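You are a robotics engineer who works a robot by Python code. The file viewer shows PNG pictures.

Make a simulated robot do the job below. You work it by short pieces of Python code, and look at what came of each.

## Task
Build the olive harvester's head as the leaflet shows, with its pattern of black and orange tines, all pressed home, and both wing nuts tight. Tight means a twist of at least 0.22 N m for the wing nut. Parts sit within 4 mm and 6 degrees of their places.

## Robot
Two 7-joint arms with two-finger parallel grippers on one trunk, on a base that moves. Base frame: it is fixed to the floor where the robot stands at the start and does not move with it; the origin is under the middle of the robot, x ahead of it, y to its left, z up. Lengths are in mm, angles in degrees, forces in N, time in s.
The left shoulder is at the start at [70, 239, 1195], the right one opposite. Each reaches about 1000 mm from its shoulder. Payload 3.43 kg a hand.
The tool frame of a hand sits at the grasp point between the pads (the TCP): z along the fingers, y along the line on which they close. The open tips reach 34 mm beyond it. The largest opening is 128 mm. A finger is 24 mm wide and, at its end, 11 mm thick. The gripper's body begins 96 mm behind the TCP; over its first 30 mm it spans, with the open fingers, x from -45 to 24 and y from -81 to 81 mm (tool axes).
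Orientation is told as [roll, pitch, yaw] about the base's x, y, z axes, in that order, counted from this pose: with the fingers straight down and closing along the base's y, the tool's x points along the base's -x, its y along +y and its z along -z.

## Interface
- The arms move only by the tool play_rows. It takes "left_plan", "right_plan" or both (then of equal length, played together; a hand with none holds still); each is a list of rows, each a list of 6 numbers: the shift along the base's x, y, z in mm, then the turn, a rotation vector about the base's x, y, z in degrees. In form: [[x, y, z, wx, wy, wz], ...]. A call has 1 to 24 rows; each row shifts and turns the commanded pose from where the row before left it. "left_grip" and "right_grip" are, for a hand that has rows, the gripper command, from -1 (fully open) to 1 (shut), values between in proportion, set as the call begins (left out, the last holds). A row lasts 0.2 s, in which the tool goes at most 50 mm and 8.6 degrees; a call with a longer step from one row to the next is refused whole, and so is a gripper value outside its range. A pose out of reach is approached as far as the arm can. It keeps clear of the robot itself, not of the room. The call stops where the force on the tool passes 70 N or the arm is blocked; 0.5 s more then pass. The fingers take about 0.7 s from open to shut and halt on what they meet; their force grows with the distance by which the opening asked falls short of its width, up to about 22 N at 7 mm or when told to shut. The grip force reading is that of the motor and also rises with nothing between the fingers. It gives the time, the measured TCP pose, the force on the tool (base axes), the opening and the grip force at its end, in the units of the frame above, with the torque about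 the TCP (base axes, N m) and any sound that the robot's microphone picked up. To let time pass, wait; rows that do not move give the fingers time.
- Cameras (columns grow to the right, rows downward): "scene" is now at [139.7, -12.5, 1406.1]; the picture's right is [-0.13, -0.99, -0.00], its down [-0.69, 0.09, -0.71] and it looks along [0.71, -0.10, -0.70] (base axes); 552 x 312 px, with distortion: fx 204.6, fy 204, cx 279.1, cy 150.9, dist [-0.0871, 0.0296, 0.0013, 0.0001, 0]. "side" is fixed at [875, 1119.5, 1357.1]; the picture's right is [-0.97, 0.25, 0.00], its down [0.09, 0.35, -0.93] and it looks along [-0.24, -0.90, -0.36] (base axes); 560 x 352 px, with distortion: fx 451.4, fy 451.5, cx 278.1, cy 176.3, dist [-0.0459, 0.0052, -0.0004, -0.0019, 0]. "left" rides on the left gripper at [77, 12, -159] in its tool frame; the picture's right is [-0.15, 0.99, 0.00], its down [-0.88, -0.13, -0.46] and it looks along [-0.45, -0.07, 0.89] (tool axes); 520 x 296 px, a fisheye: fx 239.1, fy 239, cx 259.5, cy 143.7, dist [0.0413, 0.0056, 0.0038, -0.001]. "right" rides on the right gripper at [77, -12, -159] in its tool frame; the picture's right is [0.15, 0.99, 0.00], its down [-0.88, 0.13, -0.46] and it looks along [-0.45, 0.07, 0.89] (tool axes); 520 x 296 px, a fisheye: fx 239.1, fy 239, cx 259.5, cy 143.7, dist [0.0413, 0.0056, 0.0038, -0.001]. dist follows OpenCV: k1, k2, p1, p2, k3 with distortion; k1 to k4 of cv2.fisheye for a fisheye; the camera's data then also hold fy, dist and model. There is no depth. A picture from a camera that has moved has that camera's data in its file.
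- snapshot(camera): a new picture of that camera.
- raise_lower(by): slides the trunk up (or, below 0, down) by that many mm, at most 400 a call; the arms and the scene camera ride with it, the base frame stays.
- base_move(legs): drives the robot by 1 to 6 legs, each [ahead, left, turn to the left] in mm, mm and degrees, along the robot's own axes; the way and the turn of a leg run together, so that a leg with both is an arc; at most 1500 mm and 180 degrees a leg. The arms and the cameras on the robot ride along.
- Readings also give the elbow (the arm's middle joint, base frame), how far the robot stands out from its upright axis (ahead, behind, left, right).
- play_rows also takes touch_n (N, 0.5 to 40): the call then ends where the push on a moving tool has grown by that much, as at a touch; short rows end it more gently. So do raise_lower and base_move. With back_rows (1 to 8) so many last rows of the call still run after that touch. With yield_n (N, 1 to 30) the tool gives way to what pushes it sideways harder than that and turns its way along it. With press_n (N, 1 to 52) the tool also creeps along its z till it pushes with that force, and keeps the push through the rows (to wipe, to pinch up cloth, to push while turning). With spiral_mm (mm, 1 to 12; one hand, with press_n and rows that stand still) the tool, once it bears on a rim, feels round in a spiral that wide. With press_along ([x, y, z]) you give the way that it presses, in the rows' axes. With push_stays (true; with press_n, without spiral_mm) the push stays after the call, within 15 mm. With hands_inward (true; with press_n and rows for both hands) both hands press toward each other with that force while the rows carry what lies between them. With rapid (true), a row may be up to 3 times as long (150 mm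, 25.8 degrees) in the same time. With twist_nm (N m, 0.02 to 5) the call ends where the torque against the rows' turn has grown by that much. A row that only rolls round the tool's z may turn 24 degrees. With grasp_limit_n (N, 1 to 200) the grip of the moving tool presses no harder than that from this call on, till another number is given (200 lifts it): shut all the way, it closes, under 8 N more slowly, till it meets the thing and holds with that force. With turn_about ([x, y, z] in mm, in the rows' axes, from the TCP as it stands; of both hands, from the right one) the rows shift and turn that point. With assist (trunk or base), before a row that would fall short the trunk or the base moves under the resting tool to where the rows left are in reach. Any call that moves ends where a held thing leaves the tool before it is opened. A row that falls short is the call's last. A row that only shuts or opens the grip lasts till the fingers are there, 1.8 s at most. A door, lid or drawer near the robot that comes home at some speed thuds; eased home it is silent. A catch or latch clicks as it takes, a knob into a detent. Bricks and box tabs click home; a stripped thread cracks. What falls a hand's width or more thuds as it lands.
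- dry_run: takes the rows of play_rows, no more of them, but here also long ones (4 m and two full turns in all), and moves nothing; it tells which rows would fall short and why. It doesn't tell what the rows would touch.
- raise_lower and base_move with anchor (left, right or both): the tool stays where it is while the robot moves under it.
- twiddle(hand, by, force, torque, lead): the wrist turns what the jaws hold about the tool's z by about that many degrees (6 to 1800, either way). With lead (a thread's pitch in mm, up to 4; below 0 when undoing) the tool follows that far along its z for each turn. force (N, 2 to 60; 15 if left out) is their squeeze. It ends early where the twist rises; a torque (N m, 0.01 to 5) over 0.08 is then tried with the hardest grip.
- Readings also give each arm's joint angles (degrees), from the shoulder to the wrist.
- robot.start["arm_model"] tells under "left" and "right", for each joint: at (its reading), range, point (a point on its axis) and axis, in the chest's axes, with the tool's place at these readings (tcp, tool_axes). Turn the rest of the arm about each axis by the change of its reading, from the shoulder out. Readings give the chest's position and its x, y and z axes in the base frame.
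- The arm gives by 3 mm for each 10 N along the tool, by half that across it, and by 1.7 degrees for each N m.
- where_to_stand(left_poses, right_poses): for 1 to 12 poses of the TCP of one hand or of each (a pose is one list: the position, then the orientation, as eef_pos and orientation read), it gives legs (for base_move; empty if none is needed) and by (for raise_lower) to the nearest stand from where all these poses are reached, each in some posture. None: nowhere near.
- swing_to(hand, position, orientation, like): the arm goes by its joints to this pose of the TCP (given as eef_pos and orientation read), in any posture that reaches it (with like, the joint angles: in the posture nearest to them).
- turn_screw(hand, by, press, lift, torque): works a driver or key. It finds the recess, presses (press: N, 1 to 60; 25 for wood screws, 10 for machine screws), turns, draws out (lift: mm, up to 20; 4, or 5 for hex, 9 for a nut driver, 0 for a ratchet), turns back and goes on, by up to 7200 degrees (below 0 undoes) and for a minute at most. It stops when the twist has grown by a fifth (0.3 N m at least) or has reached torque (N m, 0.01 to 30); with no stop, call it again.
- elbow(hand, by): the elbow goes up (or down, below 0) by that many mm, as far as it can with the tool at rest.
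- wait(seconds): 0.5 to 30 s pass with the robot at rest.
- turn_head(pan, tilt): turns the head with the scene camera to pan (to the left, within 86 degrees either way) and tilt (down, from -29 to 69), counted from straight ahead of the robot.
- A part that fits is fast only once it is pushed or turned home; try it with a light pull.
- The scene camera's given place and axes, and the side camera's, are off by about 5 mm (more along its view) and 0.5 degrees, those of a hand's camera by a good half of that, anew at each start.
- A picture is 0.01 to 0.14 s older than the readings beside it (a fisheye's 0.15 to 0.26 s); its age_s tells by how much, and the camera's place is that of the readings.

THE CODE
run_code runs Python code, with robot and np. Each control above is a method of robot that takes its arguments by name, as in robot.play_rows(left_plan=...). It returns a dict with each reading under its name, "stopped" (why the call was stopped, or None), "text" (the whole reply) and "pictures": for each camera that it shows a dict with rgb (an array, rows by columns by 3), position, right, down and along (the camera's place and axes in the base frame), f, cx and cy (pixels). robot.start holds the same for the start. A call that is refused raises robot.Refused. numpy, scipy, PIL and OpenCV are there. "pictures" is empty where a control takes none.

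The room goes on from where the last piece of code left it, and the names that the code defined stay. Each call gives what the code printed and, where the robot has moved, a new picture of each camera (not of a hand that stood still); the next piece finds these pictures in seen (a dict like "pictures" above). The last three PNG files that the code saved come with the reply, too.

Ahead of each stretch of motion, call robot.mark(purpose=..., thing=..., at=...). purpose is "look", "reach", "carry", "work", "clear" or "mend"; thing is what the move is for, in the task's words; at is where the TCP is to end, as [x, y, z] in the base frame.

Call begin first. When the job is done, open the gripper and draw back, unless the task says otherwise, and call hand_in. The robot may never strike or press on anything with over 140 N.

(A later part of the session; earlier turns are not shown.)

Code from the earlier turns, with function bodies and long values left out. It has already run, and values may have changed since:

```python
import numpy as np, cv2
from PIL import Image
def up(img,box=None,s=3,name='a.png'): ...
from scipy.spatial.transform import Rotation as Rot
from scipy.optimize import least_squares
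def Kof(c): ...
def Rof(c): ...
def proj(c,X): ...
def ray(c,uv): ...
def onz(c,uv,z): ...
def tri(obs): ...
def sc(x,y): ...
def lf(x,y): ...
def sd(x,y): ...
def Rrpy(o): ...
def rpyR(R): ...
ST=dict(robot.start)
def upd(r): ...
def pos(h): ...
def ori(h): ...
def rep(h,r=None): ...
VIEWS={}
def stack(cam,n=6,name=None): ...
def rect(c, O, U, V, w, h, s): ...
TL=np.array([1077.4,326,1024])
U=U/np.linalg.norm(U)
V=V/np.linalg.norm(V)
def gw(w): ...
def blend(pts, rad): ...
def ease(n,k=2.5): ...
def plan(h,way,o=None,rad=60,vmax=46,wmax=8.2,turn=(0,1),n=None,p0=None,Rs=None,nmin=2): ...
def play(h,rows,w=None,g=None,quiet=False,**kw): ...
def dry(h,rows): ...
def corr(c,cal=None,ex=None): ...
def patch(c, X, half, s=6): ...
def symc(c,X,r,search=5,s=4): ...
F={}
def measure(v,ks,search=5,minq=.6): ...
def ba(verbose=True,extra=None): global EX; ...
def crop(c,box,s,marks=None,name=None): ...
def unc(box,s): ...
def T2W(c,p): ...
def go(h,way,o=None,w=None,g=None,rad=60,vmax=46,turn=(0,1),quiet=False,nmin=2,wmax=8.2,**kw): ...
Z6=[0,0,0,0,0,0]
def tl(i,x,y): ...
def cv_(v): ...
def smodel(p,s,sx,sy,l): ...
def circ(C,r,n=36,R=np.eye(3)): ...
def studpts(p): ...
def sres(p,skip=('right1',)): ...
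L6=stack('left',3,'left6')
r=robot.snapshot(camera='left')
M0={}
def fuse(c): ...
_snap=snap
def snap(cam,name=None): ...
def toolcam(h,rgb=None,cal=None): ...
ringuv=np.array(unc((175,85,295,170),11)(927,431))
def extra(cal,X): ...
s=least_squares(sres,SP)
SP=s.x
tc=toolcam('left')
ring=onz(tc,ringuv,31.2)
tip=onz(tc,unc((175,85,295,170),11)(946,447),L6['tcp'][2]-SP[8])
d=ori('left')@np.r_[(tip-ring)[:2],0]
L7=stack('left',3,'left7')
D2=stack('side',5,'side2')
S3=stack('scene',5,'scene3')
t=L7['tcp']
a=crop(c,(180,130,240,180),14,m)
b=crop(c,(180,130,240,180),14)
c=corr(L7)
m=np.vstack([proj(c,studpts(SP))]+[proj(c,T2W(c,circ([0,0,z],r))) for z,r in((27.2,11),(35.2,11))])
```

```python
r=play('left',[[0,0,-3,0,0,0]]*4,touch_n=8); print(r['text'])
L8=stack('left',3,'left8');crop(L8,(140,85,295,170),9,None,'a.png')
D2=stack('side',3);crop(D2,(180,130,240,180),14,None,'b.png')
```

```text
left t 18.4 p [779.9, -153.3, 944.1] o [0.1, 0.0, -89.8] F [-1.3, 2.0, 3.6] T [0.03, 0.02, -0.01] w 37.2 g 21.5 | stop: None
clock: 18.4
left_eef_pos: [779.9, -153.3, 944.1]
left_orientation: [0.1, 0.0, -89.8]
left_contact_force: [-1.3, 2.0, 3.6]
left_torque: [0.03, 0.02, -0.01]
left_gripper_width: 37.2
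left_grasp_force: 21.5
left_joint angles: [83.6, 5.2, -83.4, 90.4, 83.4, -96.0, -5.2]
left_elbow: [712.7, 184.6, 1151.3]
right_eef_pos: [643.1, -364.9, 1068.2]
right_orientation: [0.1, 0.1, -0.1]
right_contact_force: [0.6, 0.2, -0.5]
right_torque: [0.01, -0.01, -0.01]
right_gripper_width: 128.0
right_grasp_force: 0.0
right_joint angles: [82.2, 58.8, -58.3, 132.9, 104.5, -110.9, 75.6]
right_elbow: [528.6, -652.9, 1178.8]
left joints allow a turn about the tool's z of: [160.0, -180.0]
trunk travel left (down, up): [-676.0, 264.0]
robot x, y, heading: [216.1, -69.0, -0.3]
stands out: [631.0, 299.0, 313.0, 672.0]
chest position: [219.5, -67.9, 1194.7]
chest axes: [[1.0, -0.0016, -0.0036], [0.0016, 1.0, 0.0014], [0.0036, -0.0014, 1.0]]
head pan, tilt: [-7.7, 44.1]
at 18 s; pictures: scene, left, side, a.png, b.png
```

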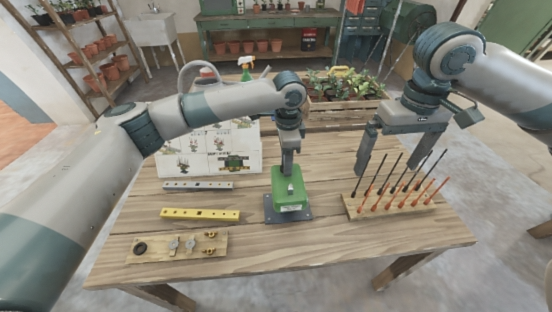

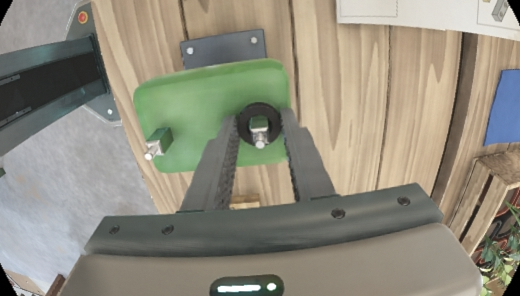

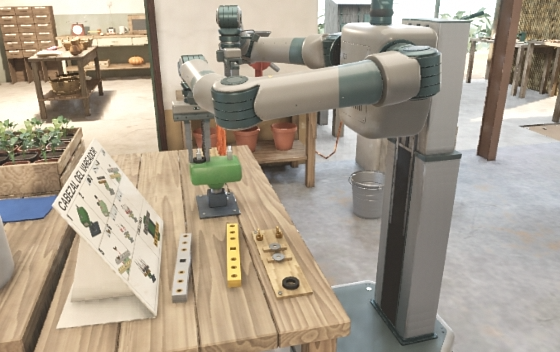

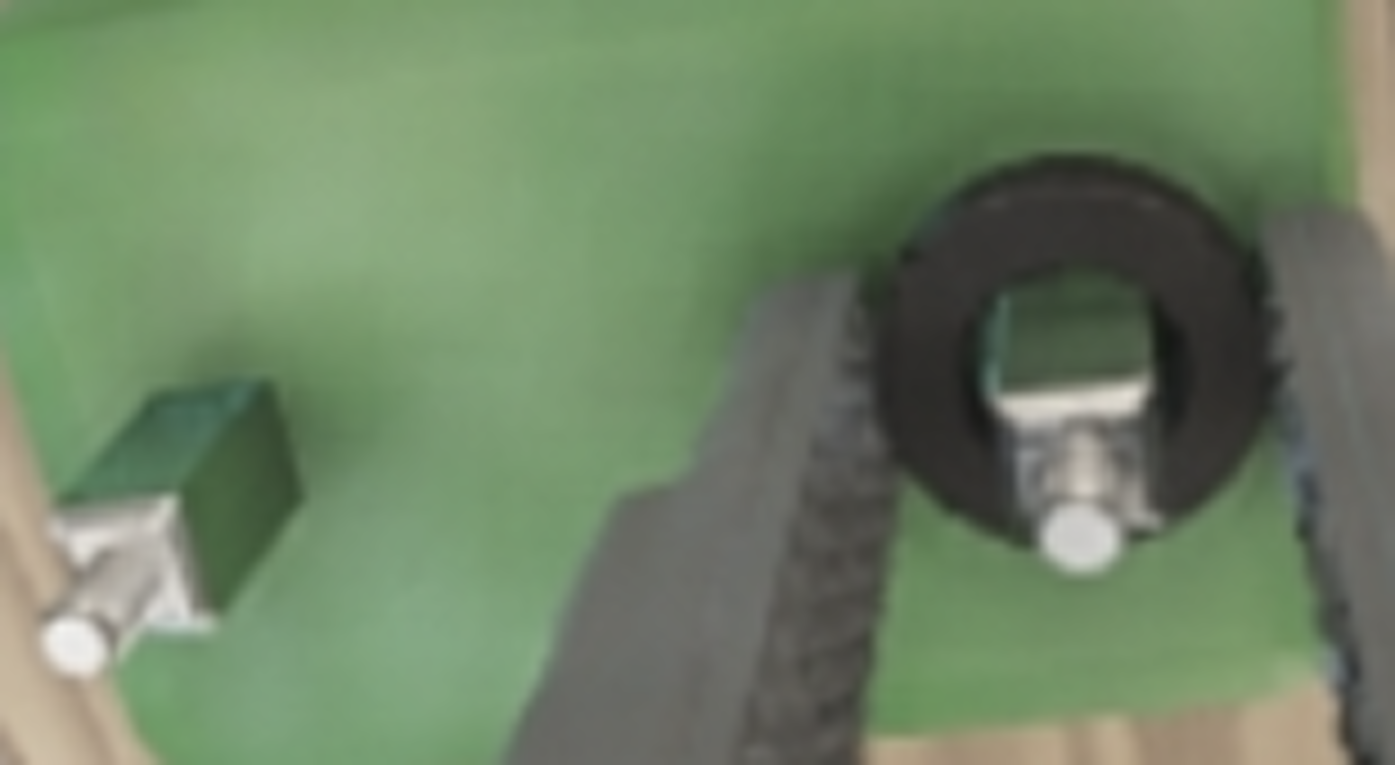

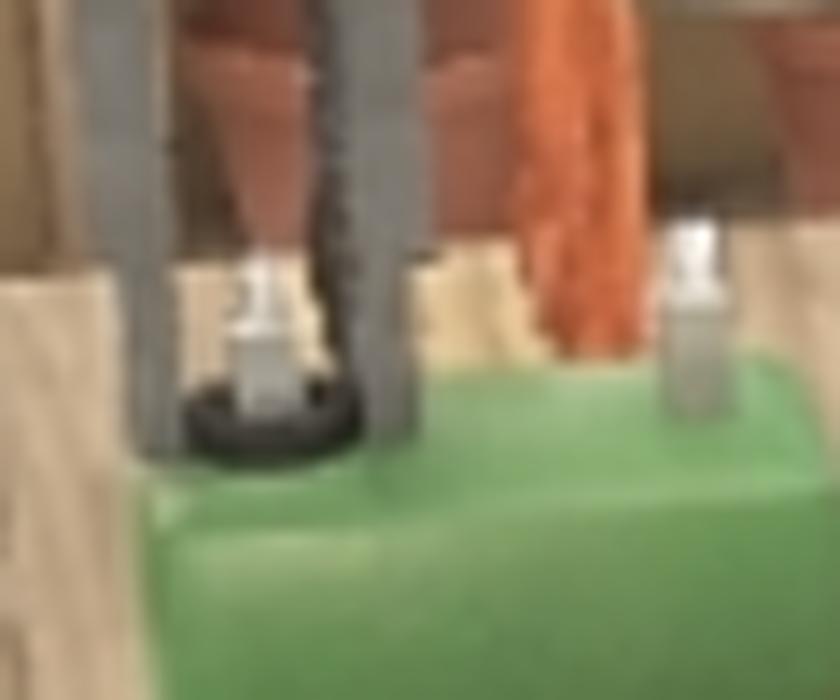

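```python
robot.mark(purpose='clear',thing='rubber ring',at=[780,-152,1000])
play('left',[Z6],w=54)
robot.mark(purpose='reach',thing='second rubber ring',at=[635.1,315.3,803])
p=pos('left')
rows=plan('left',[[p[0],p[1],1025],[650,270,930],[635.1,315.3,880],[635.1,315.3,822]],[0,0,-90],rad=[35,80,30])
print(len(rows)); play('left',rows)
L9=stack('left',3,'left9')
measure('left9',['ring1','wash1','y0','y1','y2','g0','g1','g2','scr1'],4,.7)
crop(L9,(150,20,380,220),5,None,'a.png')
D2=stack('side',3);crop(D2,(180,130,240,180),14,None,'b.png')
```

```text
left t 19.1 p [781.0, -153.0, 943.9] o [0.1, 0.1, -89.8] F [-0.4, 1.6, 3.2] T [0.03, -0.01, -0.03] w 53.9 g 0.0 | stop: None
16
left t 23.5 p [636.0, 314.2, 822.6] o [-0.2, -0.2, -90.3] F [-0.9, 0.1, 0.3] T [0.01, -0.02, 0.01] w 54.1 g 0.1 | stop: None
left9 ring1(0.6,-1.3|0.81) wash1(0.9,3.9|0.41) y0(0.4,-2.3|0.99) y1(0.5,-2.2|0.99) y2(-3.0,3.0|0.01) g0(0.5,-2.4|0.99) g1(0.7,-2.3|0.99) g2(0.7,-2.5|0.98) scr1(0.7,-3.5|0.73)
at 23 s; pictures: scene, left, side, a.png, b.png
```

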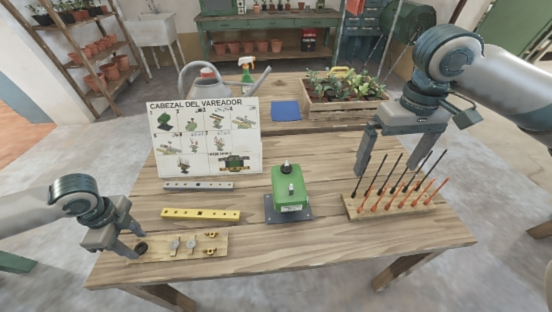

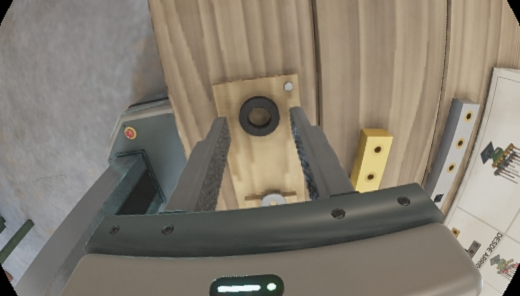

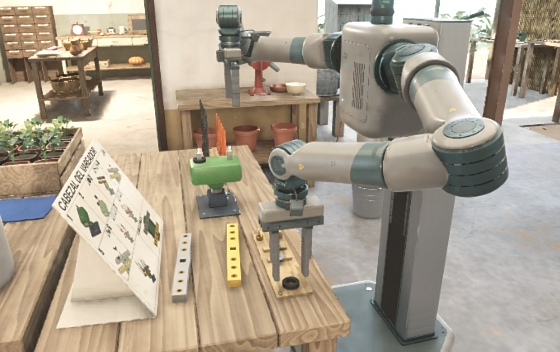

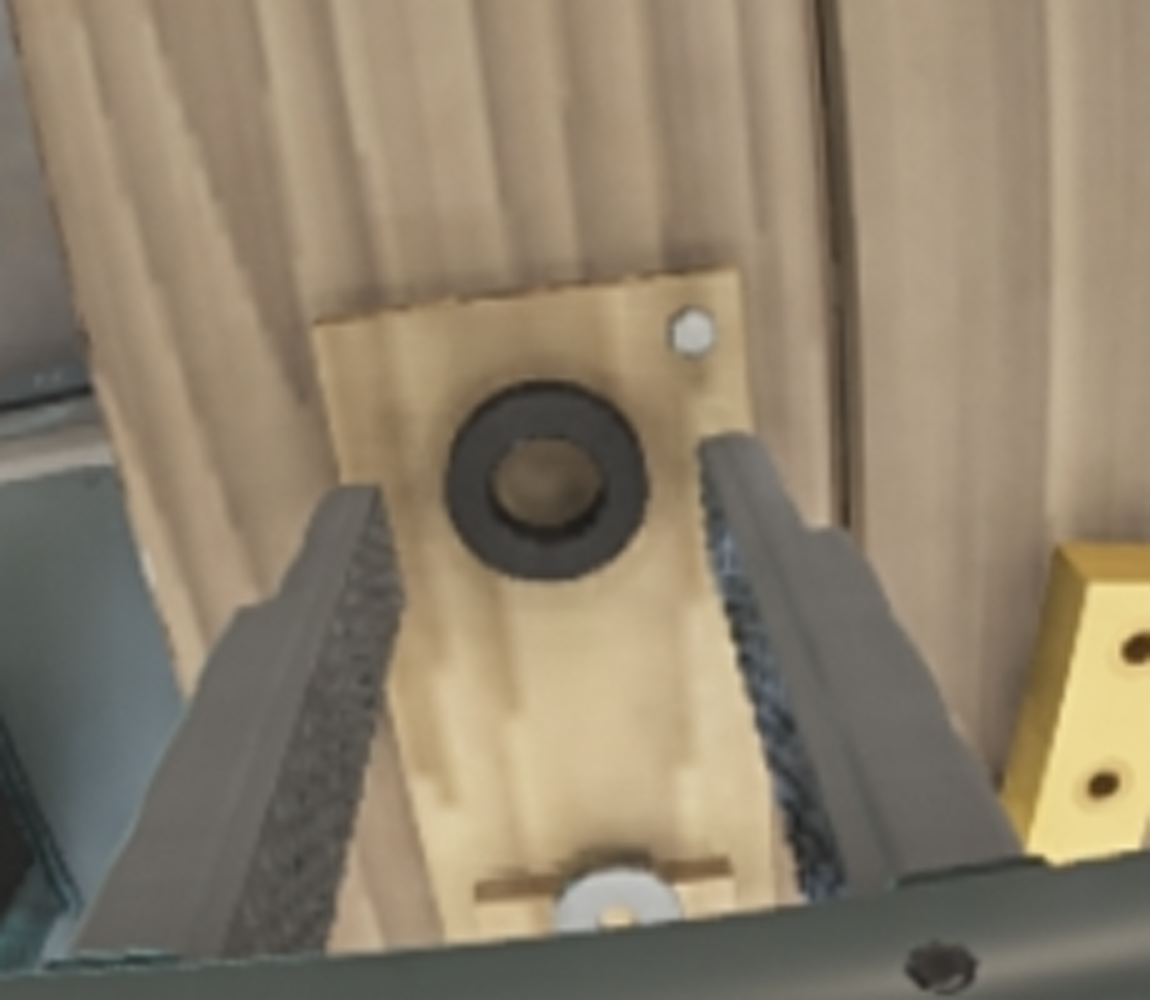

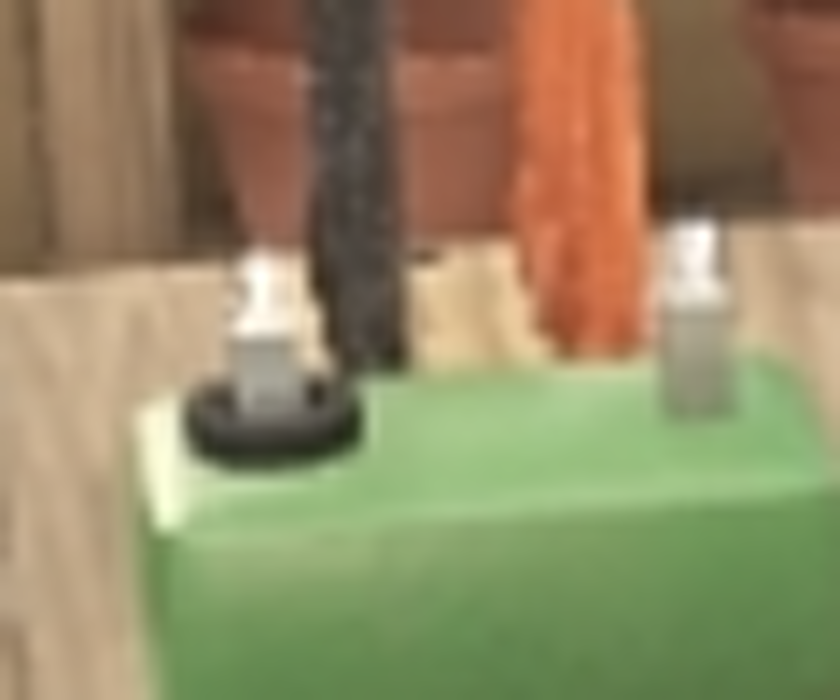

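```python
def tool_target(c,X,ztool=None):
    # shift of the hand (base axes) that brings its axis over the point X (as seen in view c)
    z=c['Rt'][:,2]; t=(X[2]-c['tcp'][2])/z[2]
    return (np.array(X)-(c['tcp']+z*t))
c=corr(L9); Y,uv,q=symc(c,[635.5,314,772],23,4); print(Y,q,L9['tcp'])
d=tool_target(L9,Y); dz=803.5-L9['tcp'][2]; print(d,dz)
go('left',pos('left')+[d[0],d[1],dz],[0,0,-90],vmax=12)
play('left',[Z6],g=1)
L10=stack('left',2,'left10')
if 34<ST['left_gripper_width']<40:
    robot.mark(purpose='carry',thing='second rubber ring',at=[691,-150,945])
    rows=plan('left',[[637,310,900],[685,-40,1010],[691,-150.5,1012],[691,-150.5,986]],[0,0,-90],rad=[70,70,20])
    print(len(rows)); play('left',rows)
    L11=stack('left',3,'left11'); crop(L11,(200,85,360,170),9,None,'a.png')
```

```text
[635.5  312.58 772.  ] 0.8027908802032471 [635.85 313.56 823.33]
[-0.16 -0.77  0.  ] -19.830056926709176
left t 24.3 p [637.8, 315.2, 801.6] o [-0.1, 0.2, -89.8] F [0.1, 1.2, -0.3] T [0.02, -0.01, 0.03] w 54.1 g 0.1 | stop: None
left t 25.3 p [637.4, 315.6, 801.9] o [0.0, 0.1, -89.8] F [0.3, 0.3, -0.7] T [0.0, 0.01, 0.0] w 36.9 g 22.2 | stop: None
15
left t 28.9 p [691.9, -154.3, 986.2] o [0.0, 0.2, -89.8] F [-0.4, 0.1, -0.2] T [0.01, 0.0, 0.01] w 36.9 g 22.3 | stop: None
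at 29 s; pictures: scene, left, side, a.png
```

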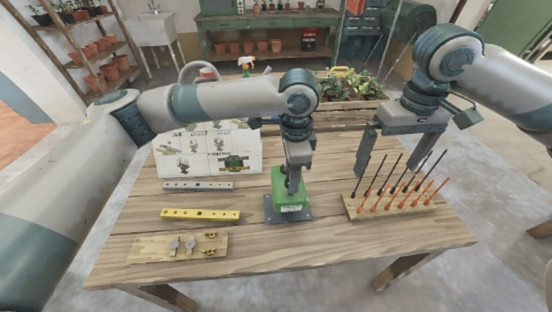

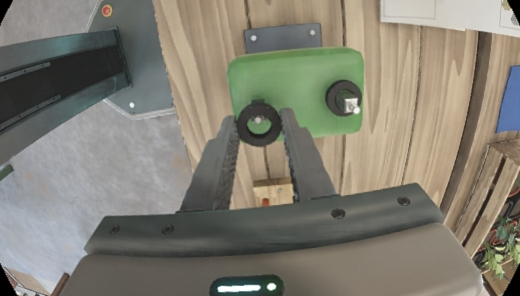

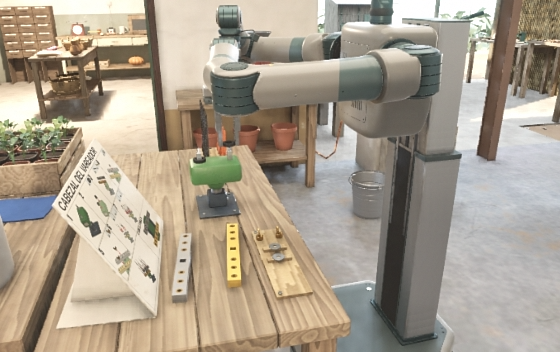

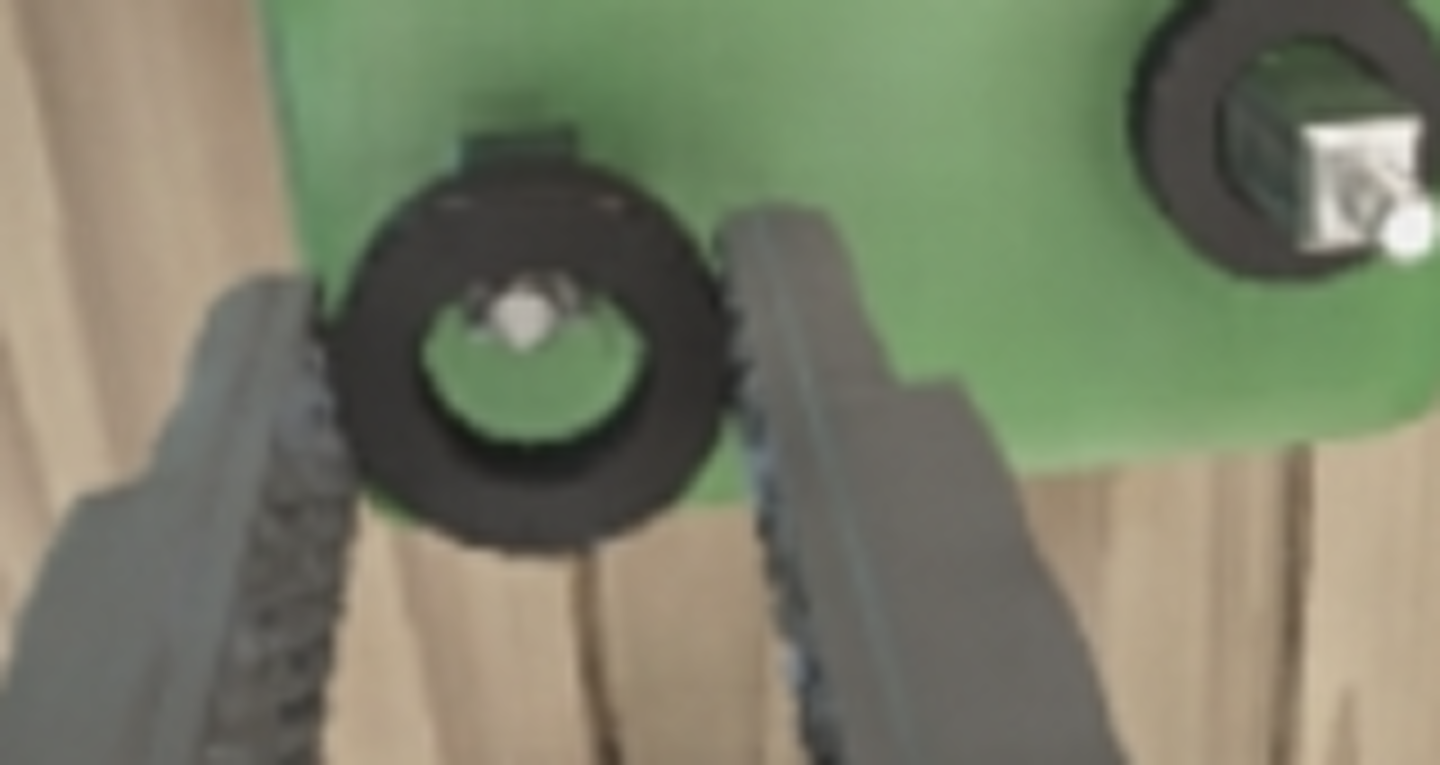

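```python
u=unc((200,85,360,170),9); tc=toolcam('left')
ring=onz(tc,u(531,358),30); tip=onz(tc,u(523,318),L11['tcp'][2]-SP[8]); print(ring,tip,L11['tcp'])
d=ori('left')@np.r_[(tip-ring)[:2],0]; print(d)
play('left',[[d[0]*.7,d[1]*.7,-2,0,0,0],[d[0]*.3,d[1]*.3,-4,0,0,0],[0,0,-4,0,0,0]])
L12=stack('left',3,'left12'); 
m=proj(tc,[np.r_[ring[:2],L12['tcp'][2]-SP[8]]])
crop(L12,(200,85,360,170),9,m,'a.png')
```

```text
[-0.49 -0.06 30.  ] [ 2.2  -0.47 33.89] [ 691.68 -153.47  985.61]
[-0.41  2.68  0.01]
left t 30.8 p [689.2, -149.1, 976.5] o [0.0, 0.2, -89.8] F [0.3, 0.7, -0.5] T [0.01, 0.02, -0.01] w 36.9 g 21.7 | stop: None
at 31 s; pictures: scene, left, side, a.png
```

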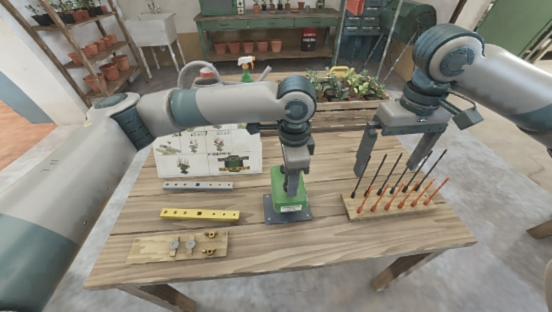

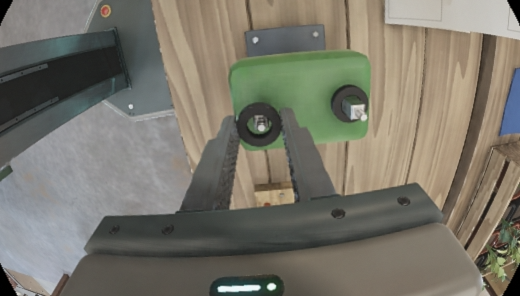

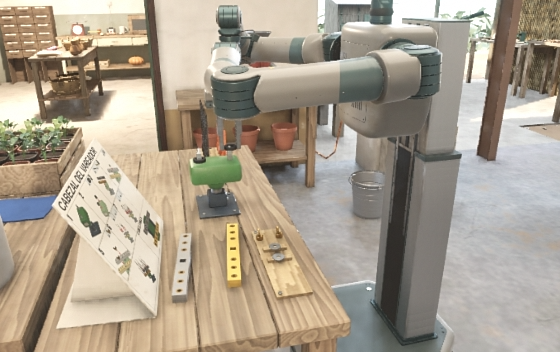

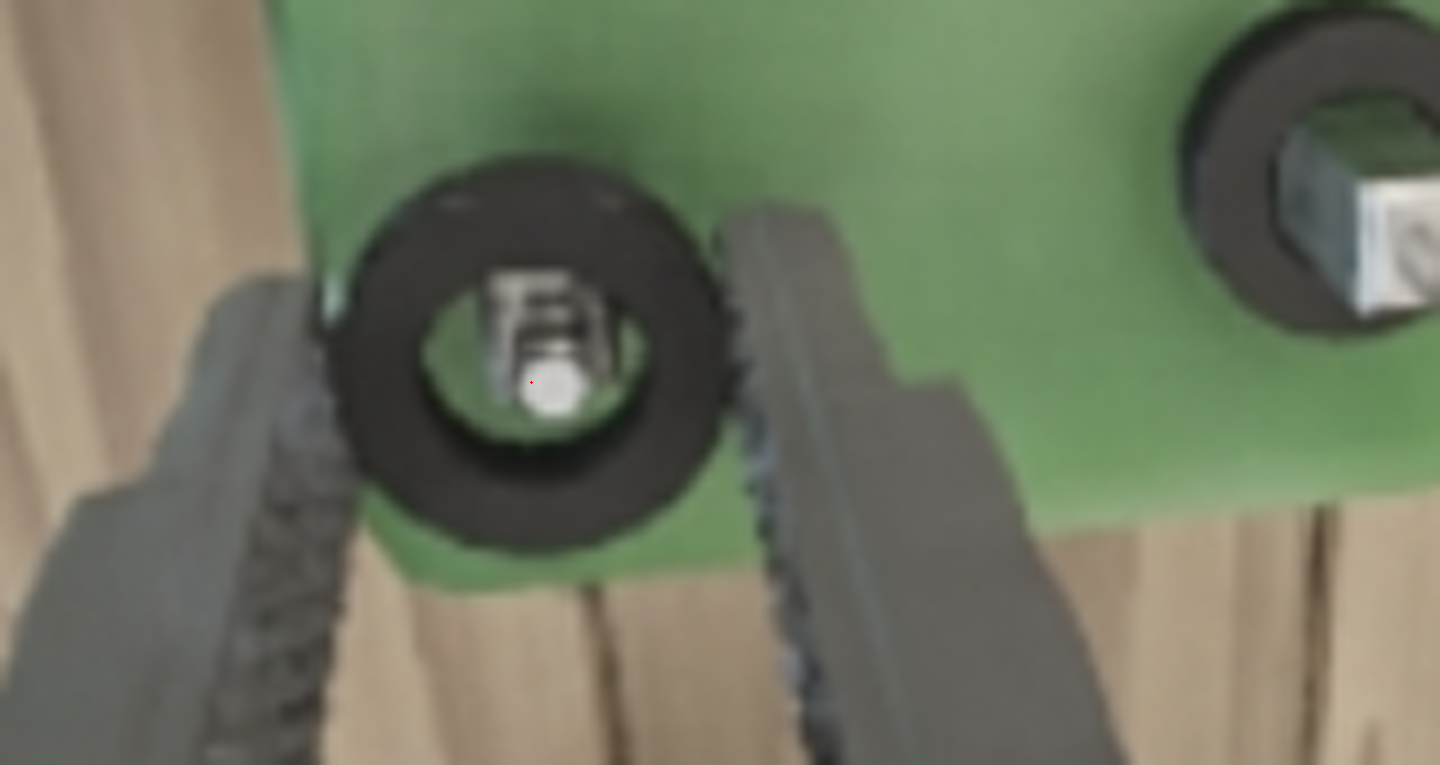

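```python
r=play('left',[[1.6,-.4,-1,0,0,0],[0,0,-2,0,0,0],[0,0,-3,0,0,0],[0,0,-4,0,0,0]]+[[0,0,-5,0,0,0]]*3+[[0,0,-4,0,0,0],[0,0,-2,0,0,0]],touch_n=8)
L13=stack('left',3,'left13'); crop(L13,(200,85,360,170),9,None,'a.png')
D2=stack('side',3);crop(D2,(180,130,250,180),14,None,'b.png')
```

```text
left t 33.0 p [690.0, -151.1, 953.2] o [0.2, 0.1, -89.7] F [3.1, -1.6, -1.7] T [-0.01, -0.04, 0.01] w 36.9 g 21.5 | stop: stopped in row 8 (left hand): the force on the tool changed by as much as was asked; the commanded pose now lies on the row's line, as far along as the tool got
at 33 s; pictures: scene, left, side, a.png, b.png
```

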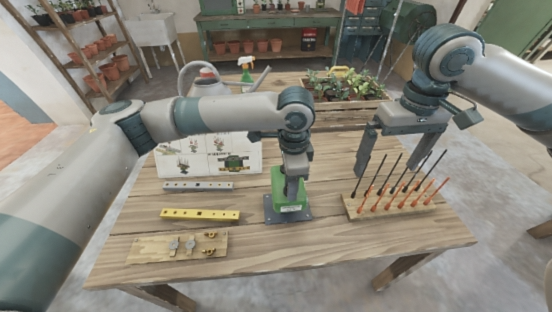

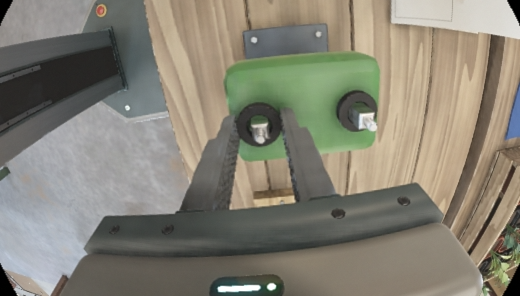

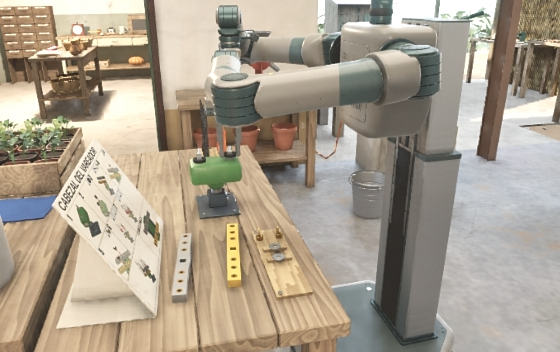

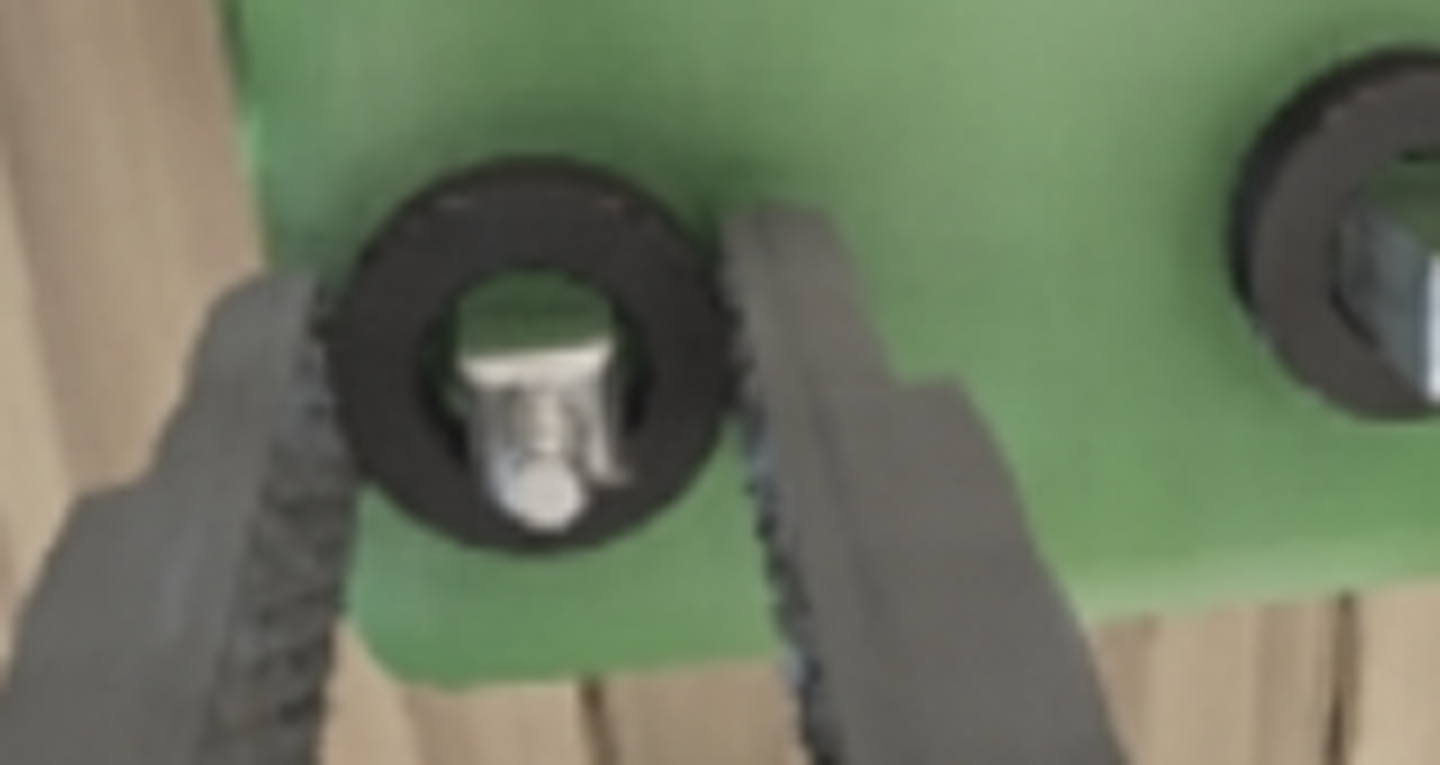

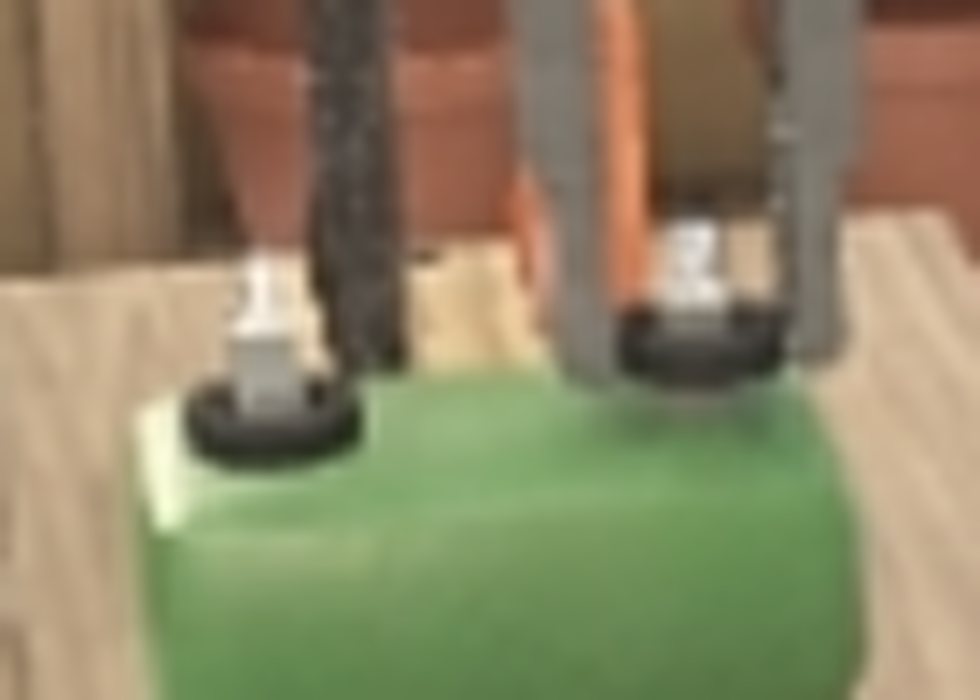

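```python
r=play('left',[[.6,-.3,-2,0,0,0],[0,0,-3,0,0,0],[0,0,-2.5,0,0,0],[0,0,-1.5,0,0,0]],touch_n=12)
D2=stack('side',3);crop(D2,(180,130,250,180),14,None,'b.png')
```

```text
left t 34.4 p [691.4, -150.0, 948.3] o [0.3, 0.0, -89.7] F [1.8, -2.7, 1.4] T [-0.03, -0.08, -0.02] w 36.9 g 21.0 | stop: None
at 34 s; pictures: scene, left, side, b.png
```

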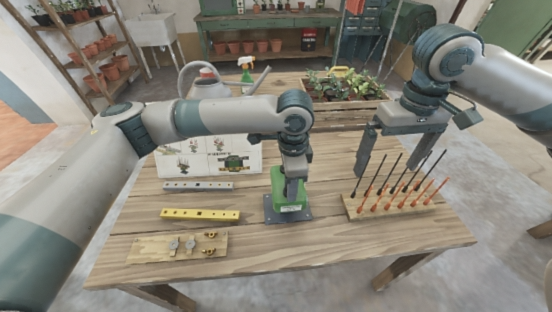

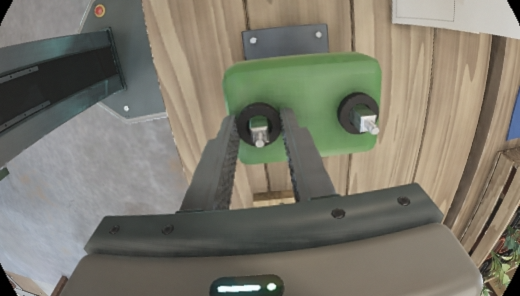

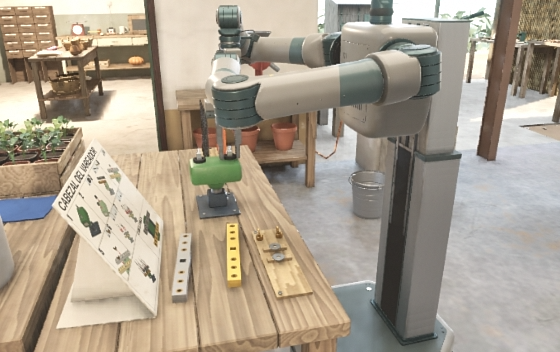

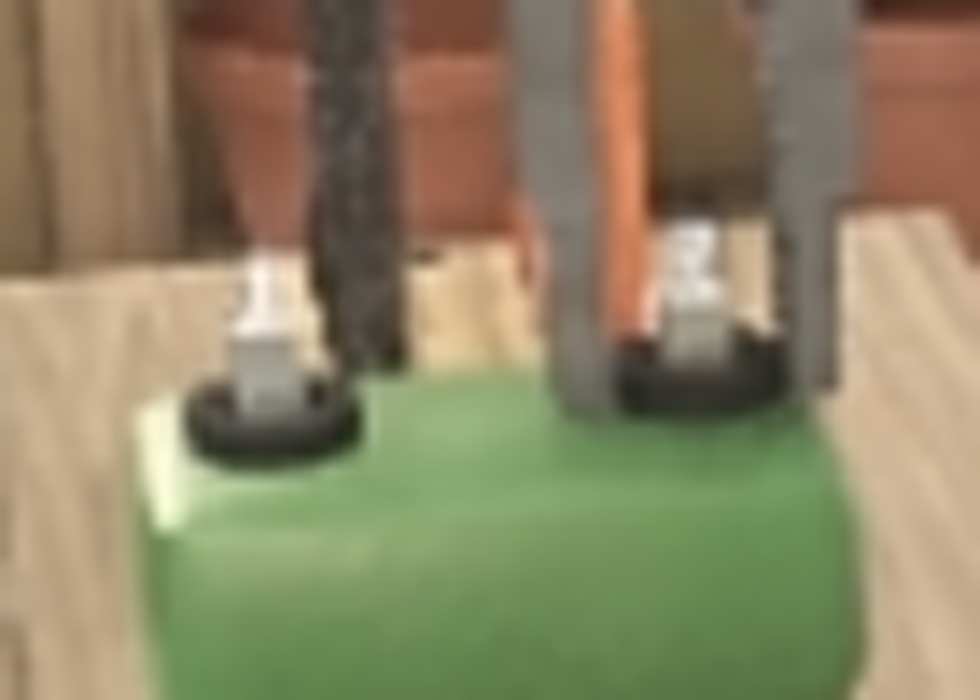

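```python
play('left',[[0,-.3,-3.2,0,0,0]])
robot.mark(purpose='clear',thing='second rubber ring',at=[691,-150,1000])
play('left',[Z6],w=50)
ba(verbose=['g','y'],extra=extra)
def baryaw(n):
    d=F[n+'0'][0]-F[n+'6'][0]; return np.degrees(np.arctan2(d[1],d[0]))-180
print(baryaw('g'),baryaw('y'))
G=F['g3'][0]
robot.mark(purpose='reach',thing='grey bar',at=[G[0],G[1],799])
p=pos('left')
rows=plan('left',[[p[0],p[1],1025],[G[0]-25,G[1]-40,950],[G[0],G[1],900],[G[0],G[1],845]],[0,0,baryaw('g')],rad=[35,80,30],turn=(.2,.9))
print(len(rows)); play('left',rows)
L14=stack('left',4,'left14'); up(L14['rgb'],None,3,'a.png')
Image.fromarray(rect(corr(L14),TL-10*U+120*V,U,V,440,190,3.4)).save('c.png')
D2=stack('side',3);crop(D2,(180,130,250,180),14,None,'b.png')
```

```text
left t 34.8 p [689.4, -150.3, 944.0] o [0.3, -0.1, -89.7] F [1.6, -4.0, 2.0] T [-0.11, 0.02, 0.02] w 36.9 g 22.1 | stop: None
left t 35.8 p [689.8, -149.9, 943.9] o [-0.1, 0.2, -89.7] F [-0.8, -0.2, 0.8] T [0.01, -0.02, 0.0] w 50.1 g 0.0 | stop: None
left [-0.61 -1.28 -2.64  0.33 -0.24  0.06] +- [0.56 1.31 2.21 0.12 0.1  0.07]
right [ 0.85  0.39  0.06  0.03 -0.06  0.09] +- [2.3  2.35 2.83 0.23 0.22 0.25]
scene [-0.43 -1.87 10.26 -0.3   0.44  0.21] +- [2.49 2.87 2.27 0.18 0.18 0.12]
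side [ 0.13 -2.41  2.18  0.32 -0.04 -0.04] +- [2.62 3.47 2.84 0.16 0.12 0.18]
left0 19 rms 0.11 [ 0.13 -0.04 -0.08 -0.01 -0.05  0.02] []
left1 8 rms 0.06 [-0.08 -0.06  0.07 -0.01  0.03  0.01] []
left2 12 rms 0.11 [ 0.14  0.36  0.67  0.05  0.03 -0.04] []
left3 8 rms 0.04 [ 0.25  0.21 -0.05  0.02 -0.02 -0.02] []
left5 3 rms 0.14 [ 0.31  0.23  0.03  0.04 -0.06 -0.02] []
left6 2 rms 0.07 [-0.26 -0.15 -0.1  -0.03  0.05  0.01] []
left9 7 rms 0.11 [-0.43 -0.99 -0.41 -0.07  0.01  0.04] []
right0 2 rms 0.03 [ 0.01  0.    0.    0.   -0.    0.  ] []
scene0 17 rms 0.08 [-0.06 -0.02  0.   -0.02  0.02 -0.02] []
scene1 18 rms 0.10 [ 0.06  0.01  0.02  0.01 -0.02  0.02] []
side1 15 rms 0.06 [ 0. -0.  0.  0. -0. -0.] []
y0 [752.66 265.77 781.93] +- [0.43 0.5  2.43]
y1 [747.63 231.31 781.79] +- [0.4  0.49 2.43]
y2 [742.53 196.74 781.92] +- [0.39 0.5  2.44]
y3 [735.22 147.3  781.3 ] +- [0.47 0.53 2.47]
y4 [728.09  97.97 781.73] +- [0.47 0.53 2.5 ]
y5 [723.02  63.53 781.28] +- [0.47 0.54 2.53]
y6 [717.98  28.73 781.32] +- [0.41 0.49 2.53]
g0 [874.36 290.57 781.76] +- [0.56 0.52 2.45]
g1 [870.14 255.89 781.66] +- [0.53 0.51 2.45]
g2 [865.74 221.31 781.79] +- [0.5  0.5  2.45]
g3 [859.65 171.72 781.37] +- [0.48 0.5  2.48]
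g4 [853.36 122.31 781.65] +- [0.47 0.51 2.49]
g5 [848.92  87.64 781.4 ] +- [0.49 0.52 2.55]
g6 [844.83  53.03 781.25] +- [0.49 0.53 2.57]
-97.08770851196087 -98.32226090468542
13
left t 39.3 p [862.8, 170.2, 844.6] o [0.1, 0.0, -97.6] F [0.7, 0.2, -0.2] T [-0.05, 0.03, -0.02] w 50.1 g 0.0 | stop: None
at 39 s; pictures: scene, left, side, a.png, c.png, b.png
```

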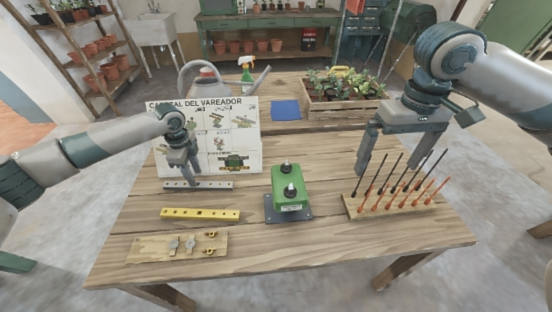

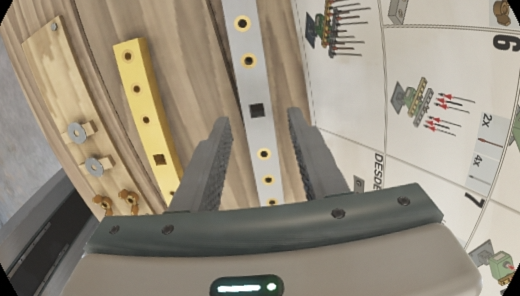

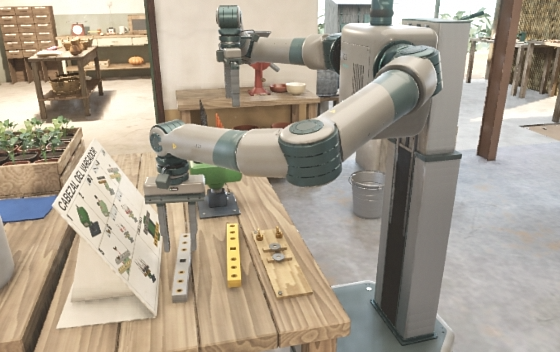

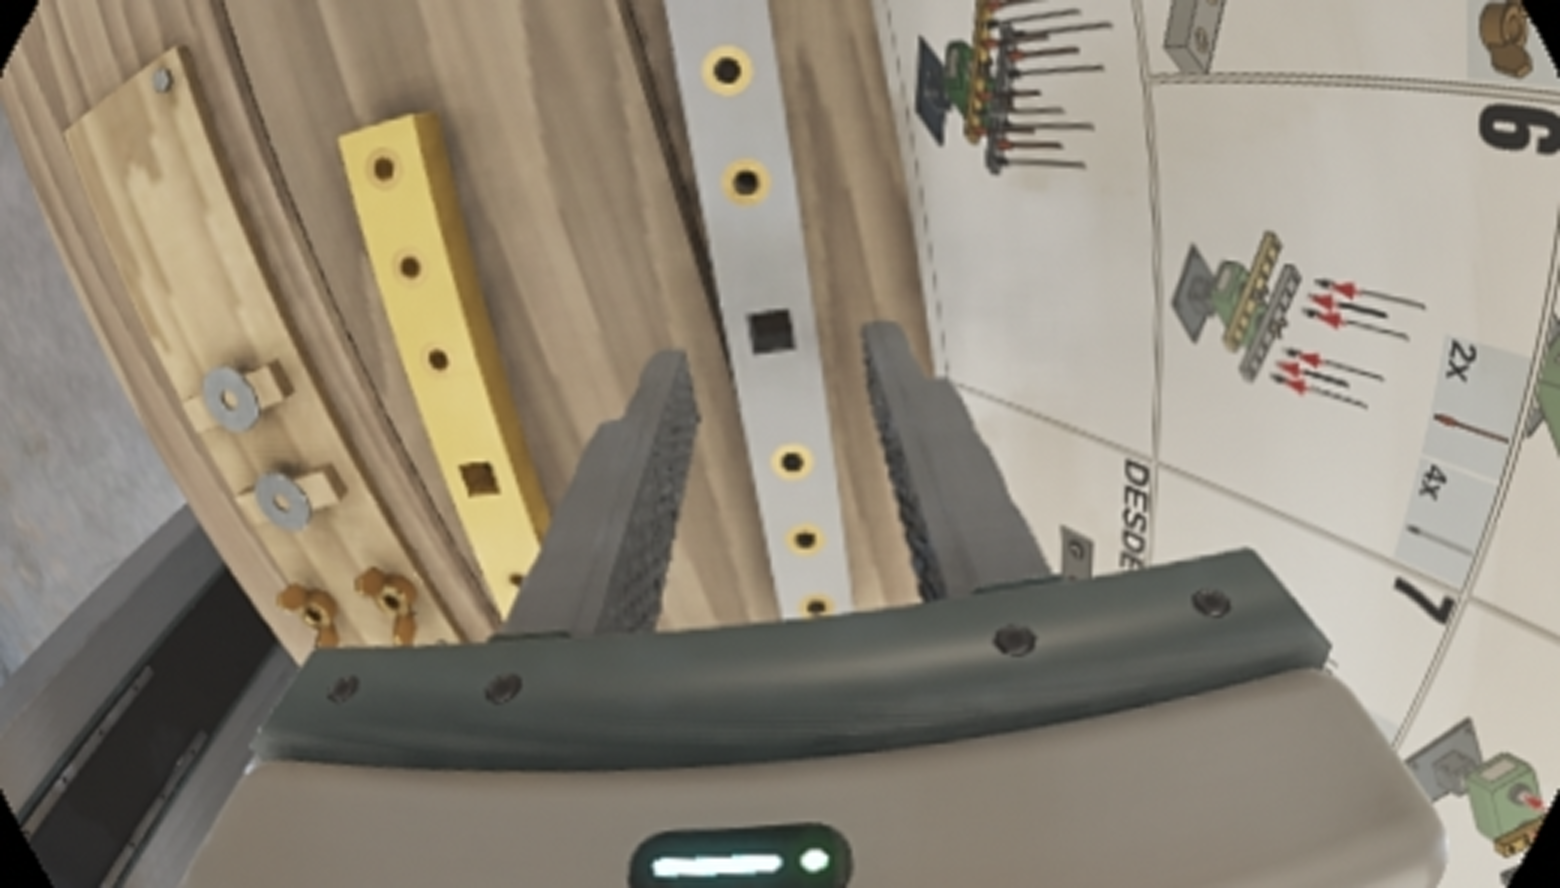

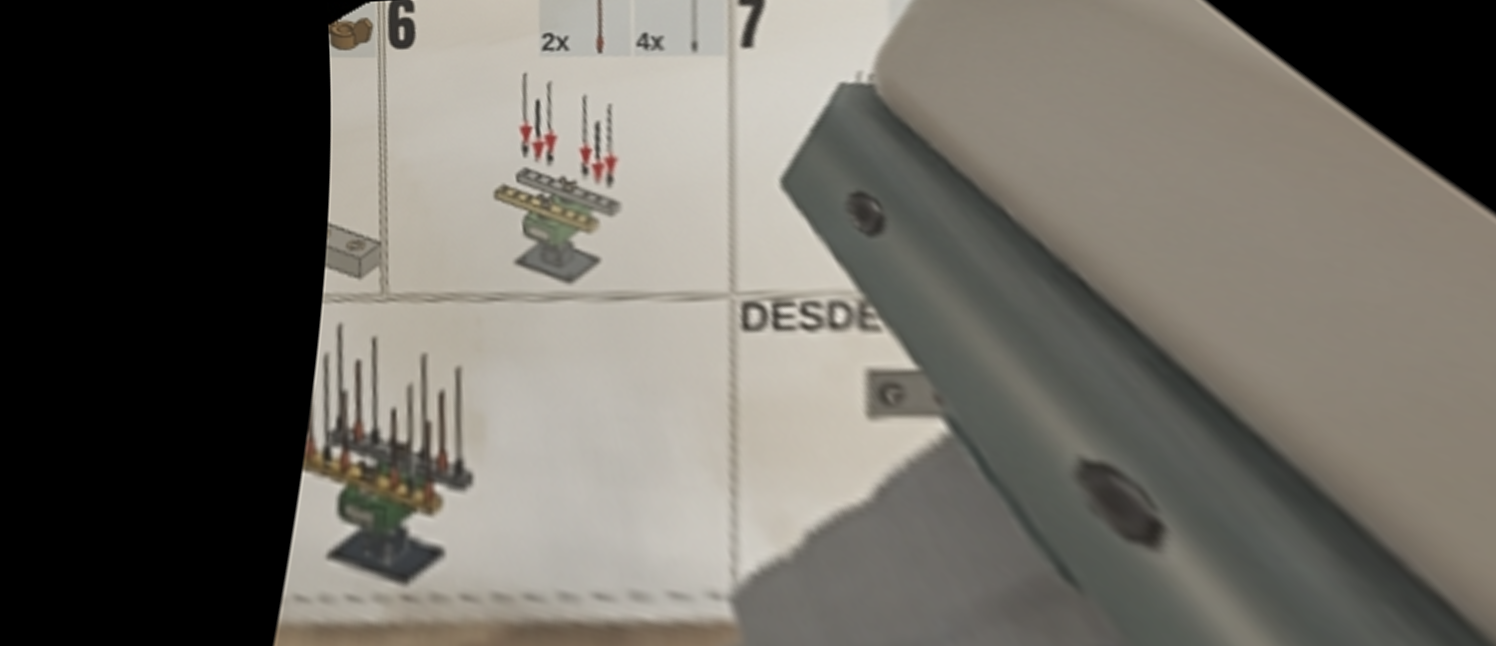

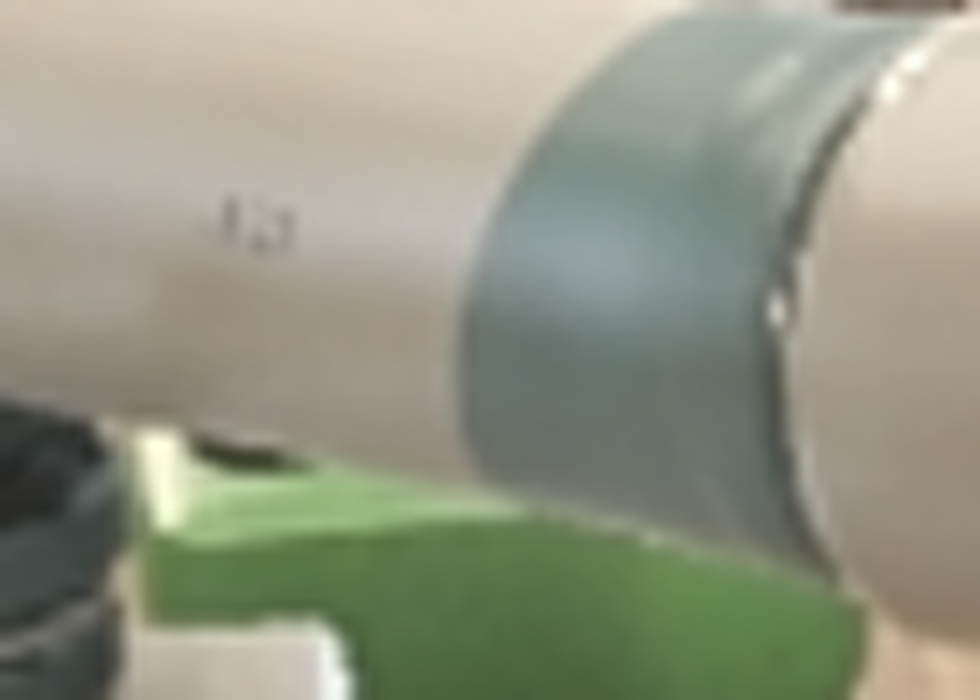

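```python
F['wash2']=(np.array([632.6,161,781.4]),13)
measure('left14',['g1','g2','g3','g4','g5','y0','y1','y2','y3','wash1','wash2'],4,.7)
c=corr(L14)
Ys={k:symc(c,F[k][0],9,4)[0] for k in ('g1','g2','g3','g4','g5')}
C=(Ys['g1']+Ys['g2']+Ys['g4']+Ys['g5'])/4; dd=Ys['g1']-Ys['g5']; yaw=np.degrees(np.arctan2(dd[1],dd[0]))-180
print(C,Ys['g3'],yaw,L14['tcp'],rpyR(L14['Rt']))
d=tool_target(L14,C); print(d)
Image.fromarray(patch(c,C,30,14)).save('b.png')
crop(c,(80,175,150,222),16,None,'c.png')
dyaw=yaw-rpyR(L14['Rt'])[2]
go('left',[pos('left')+[d[0],d[1],-15],pos('left')+[d[0],d[1],799.5-L14['tcp'][2]]],[0,0,ST['left_orientation'][2]+dyaw],vmax=18,rad=10)
L15=stack('left',2,'left15')
play('left',[Z6],g=1)
L16=stack('left',3,'left16'); crop(L16,(150,0,380,220),5,None,'a.png')
```

```text
left14 g1(0.9,-0.3|0.99) g2(0.9,-0.2|0.97) g3(0.9,0.2|0.97) g4(0.6,0.0|0.99) g5(0.8,-0.1|0.99) y0(1.7,-0.3|0.99) y1(1.5,-0.3|0.98) y2(1.6,-0.0|0.98) y3(1.4,0.2|0.96) wash1(3.9,0.4|0.34) wash2(3.5,0.9|0.31)
[860.35 171.64 781.62] [860.55 171.89 781.37] -97.21788428997796 [861.97 169.99 844.34] [  0.12  -0.08 -97.59]
[-1.72  1.76  0.  ]
left t 40.6 p [858.1, 172.7, 800.6] o [0.1, -0.1, -97.0] F [0.4, 0.2, -0.1] T [0.01, 0.01, 0.0] w 50.1 g 0.1 | stop: None
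left t 41.2 p [857.9, 172.4, 800.4] o [0.0, -0.1, -97.0] F [0.0, -0.1, -0.8] T [-0.06, 0.0, 0.0] w 29.7 g 22.2 | stop: None
at 41 s; pictures: scene, left, side, b.png, c.png, a.png
```

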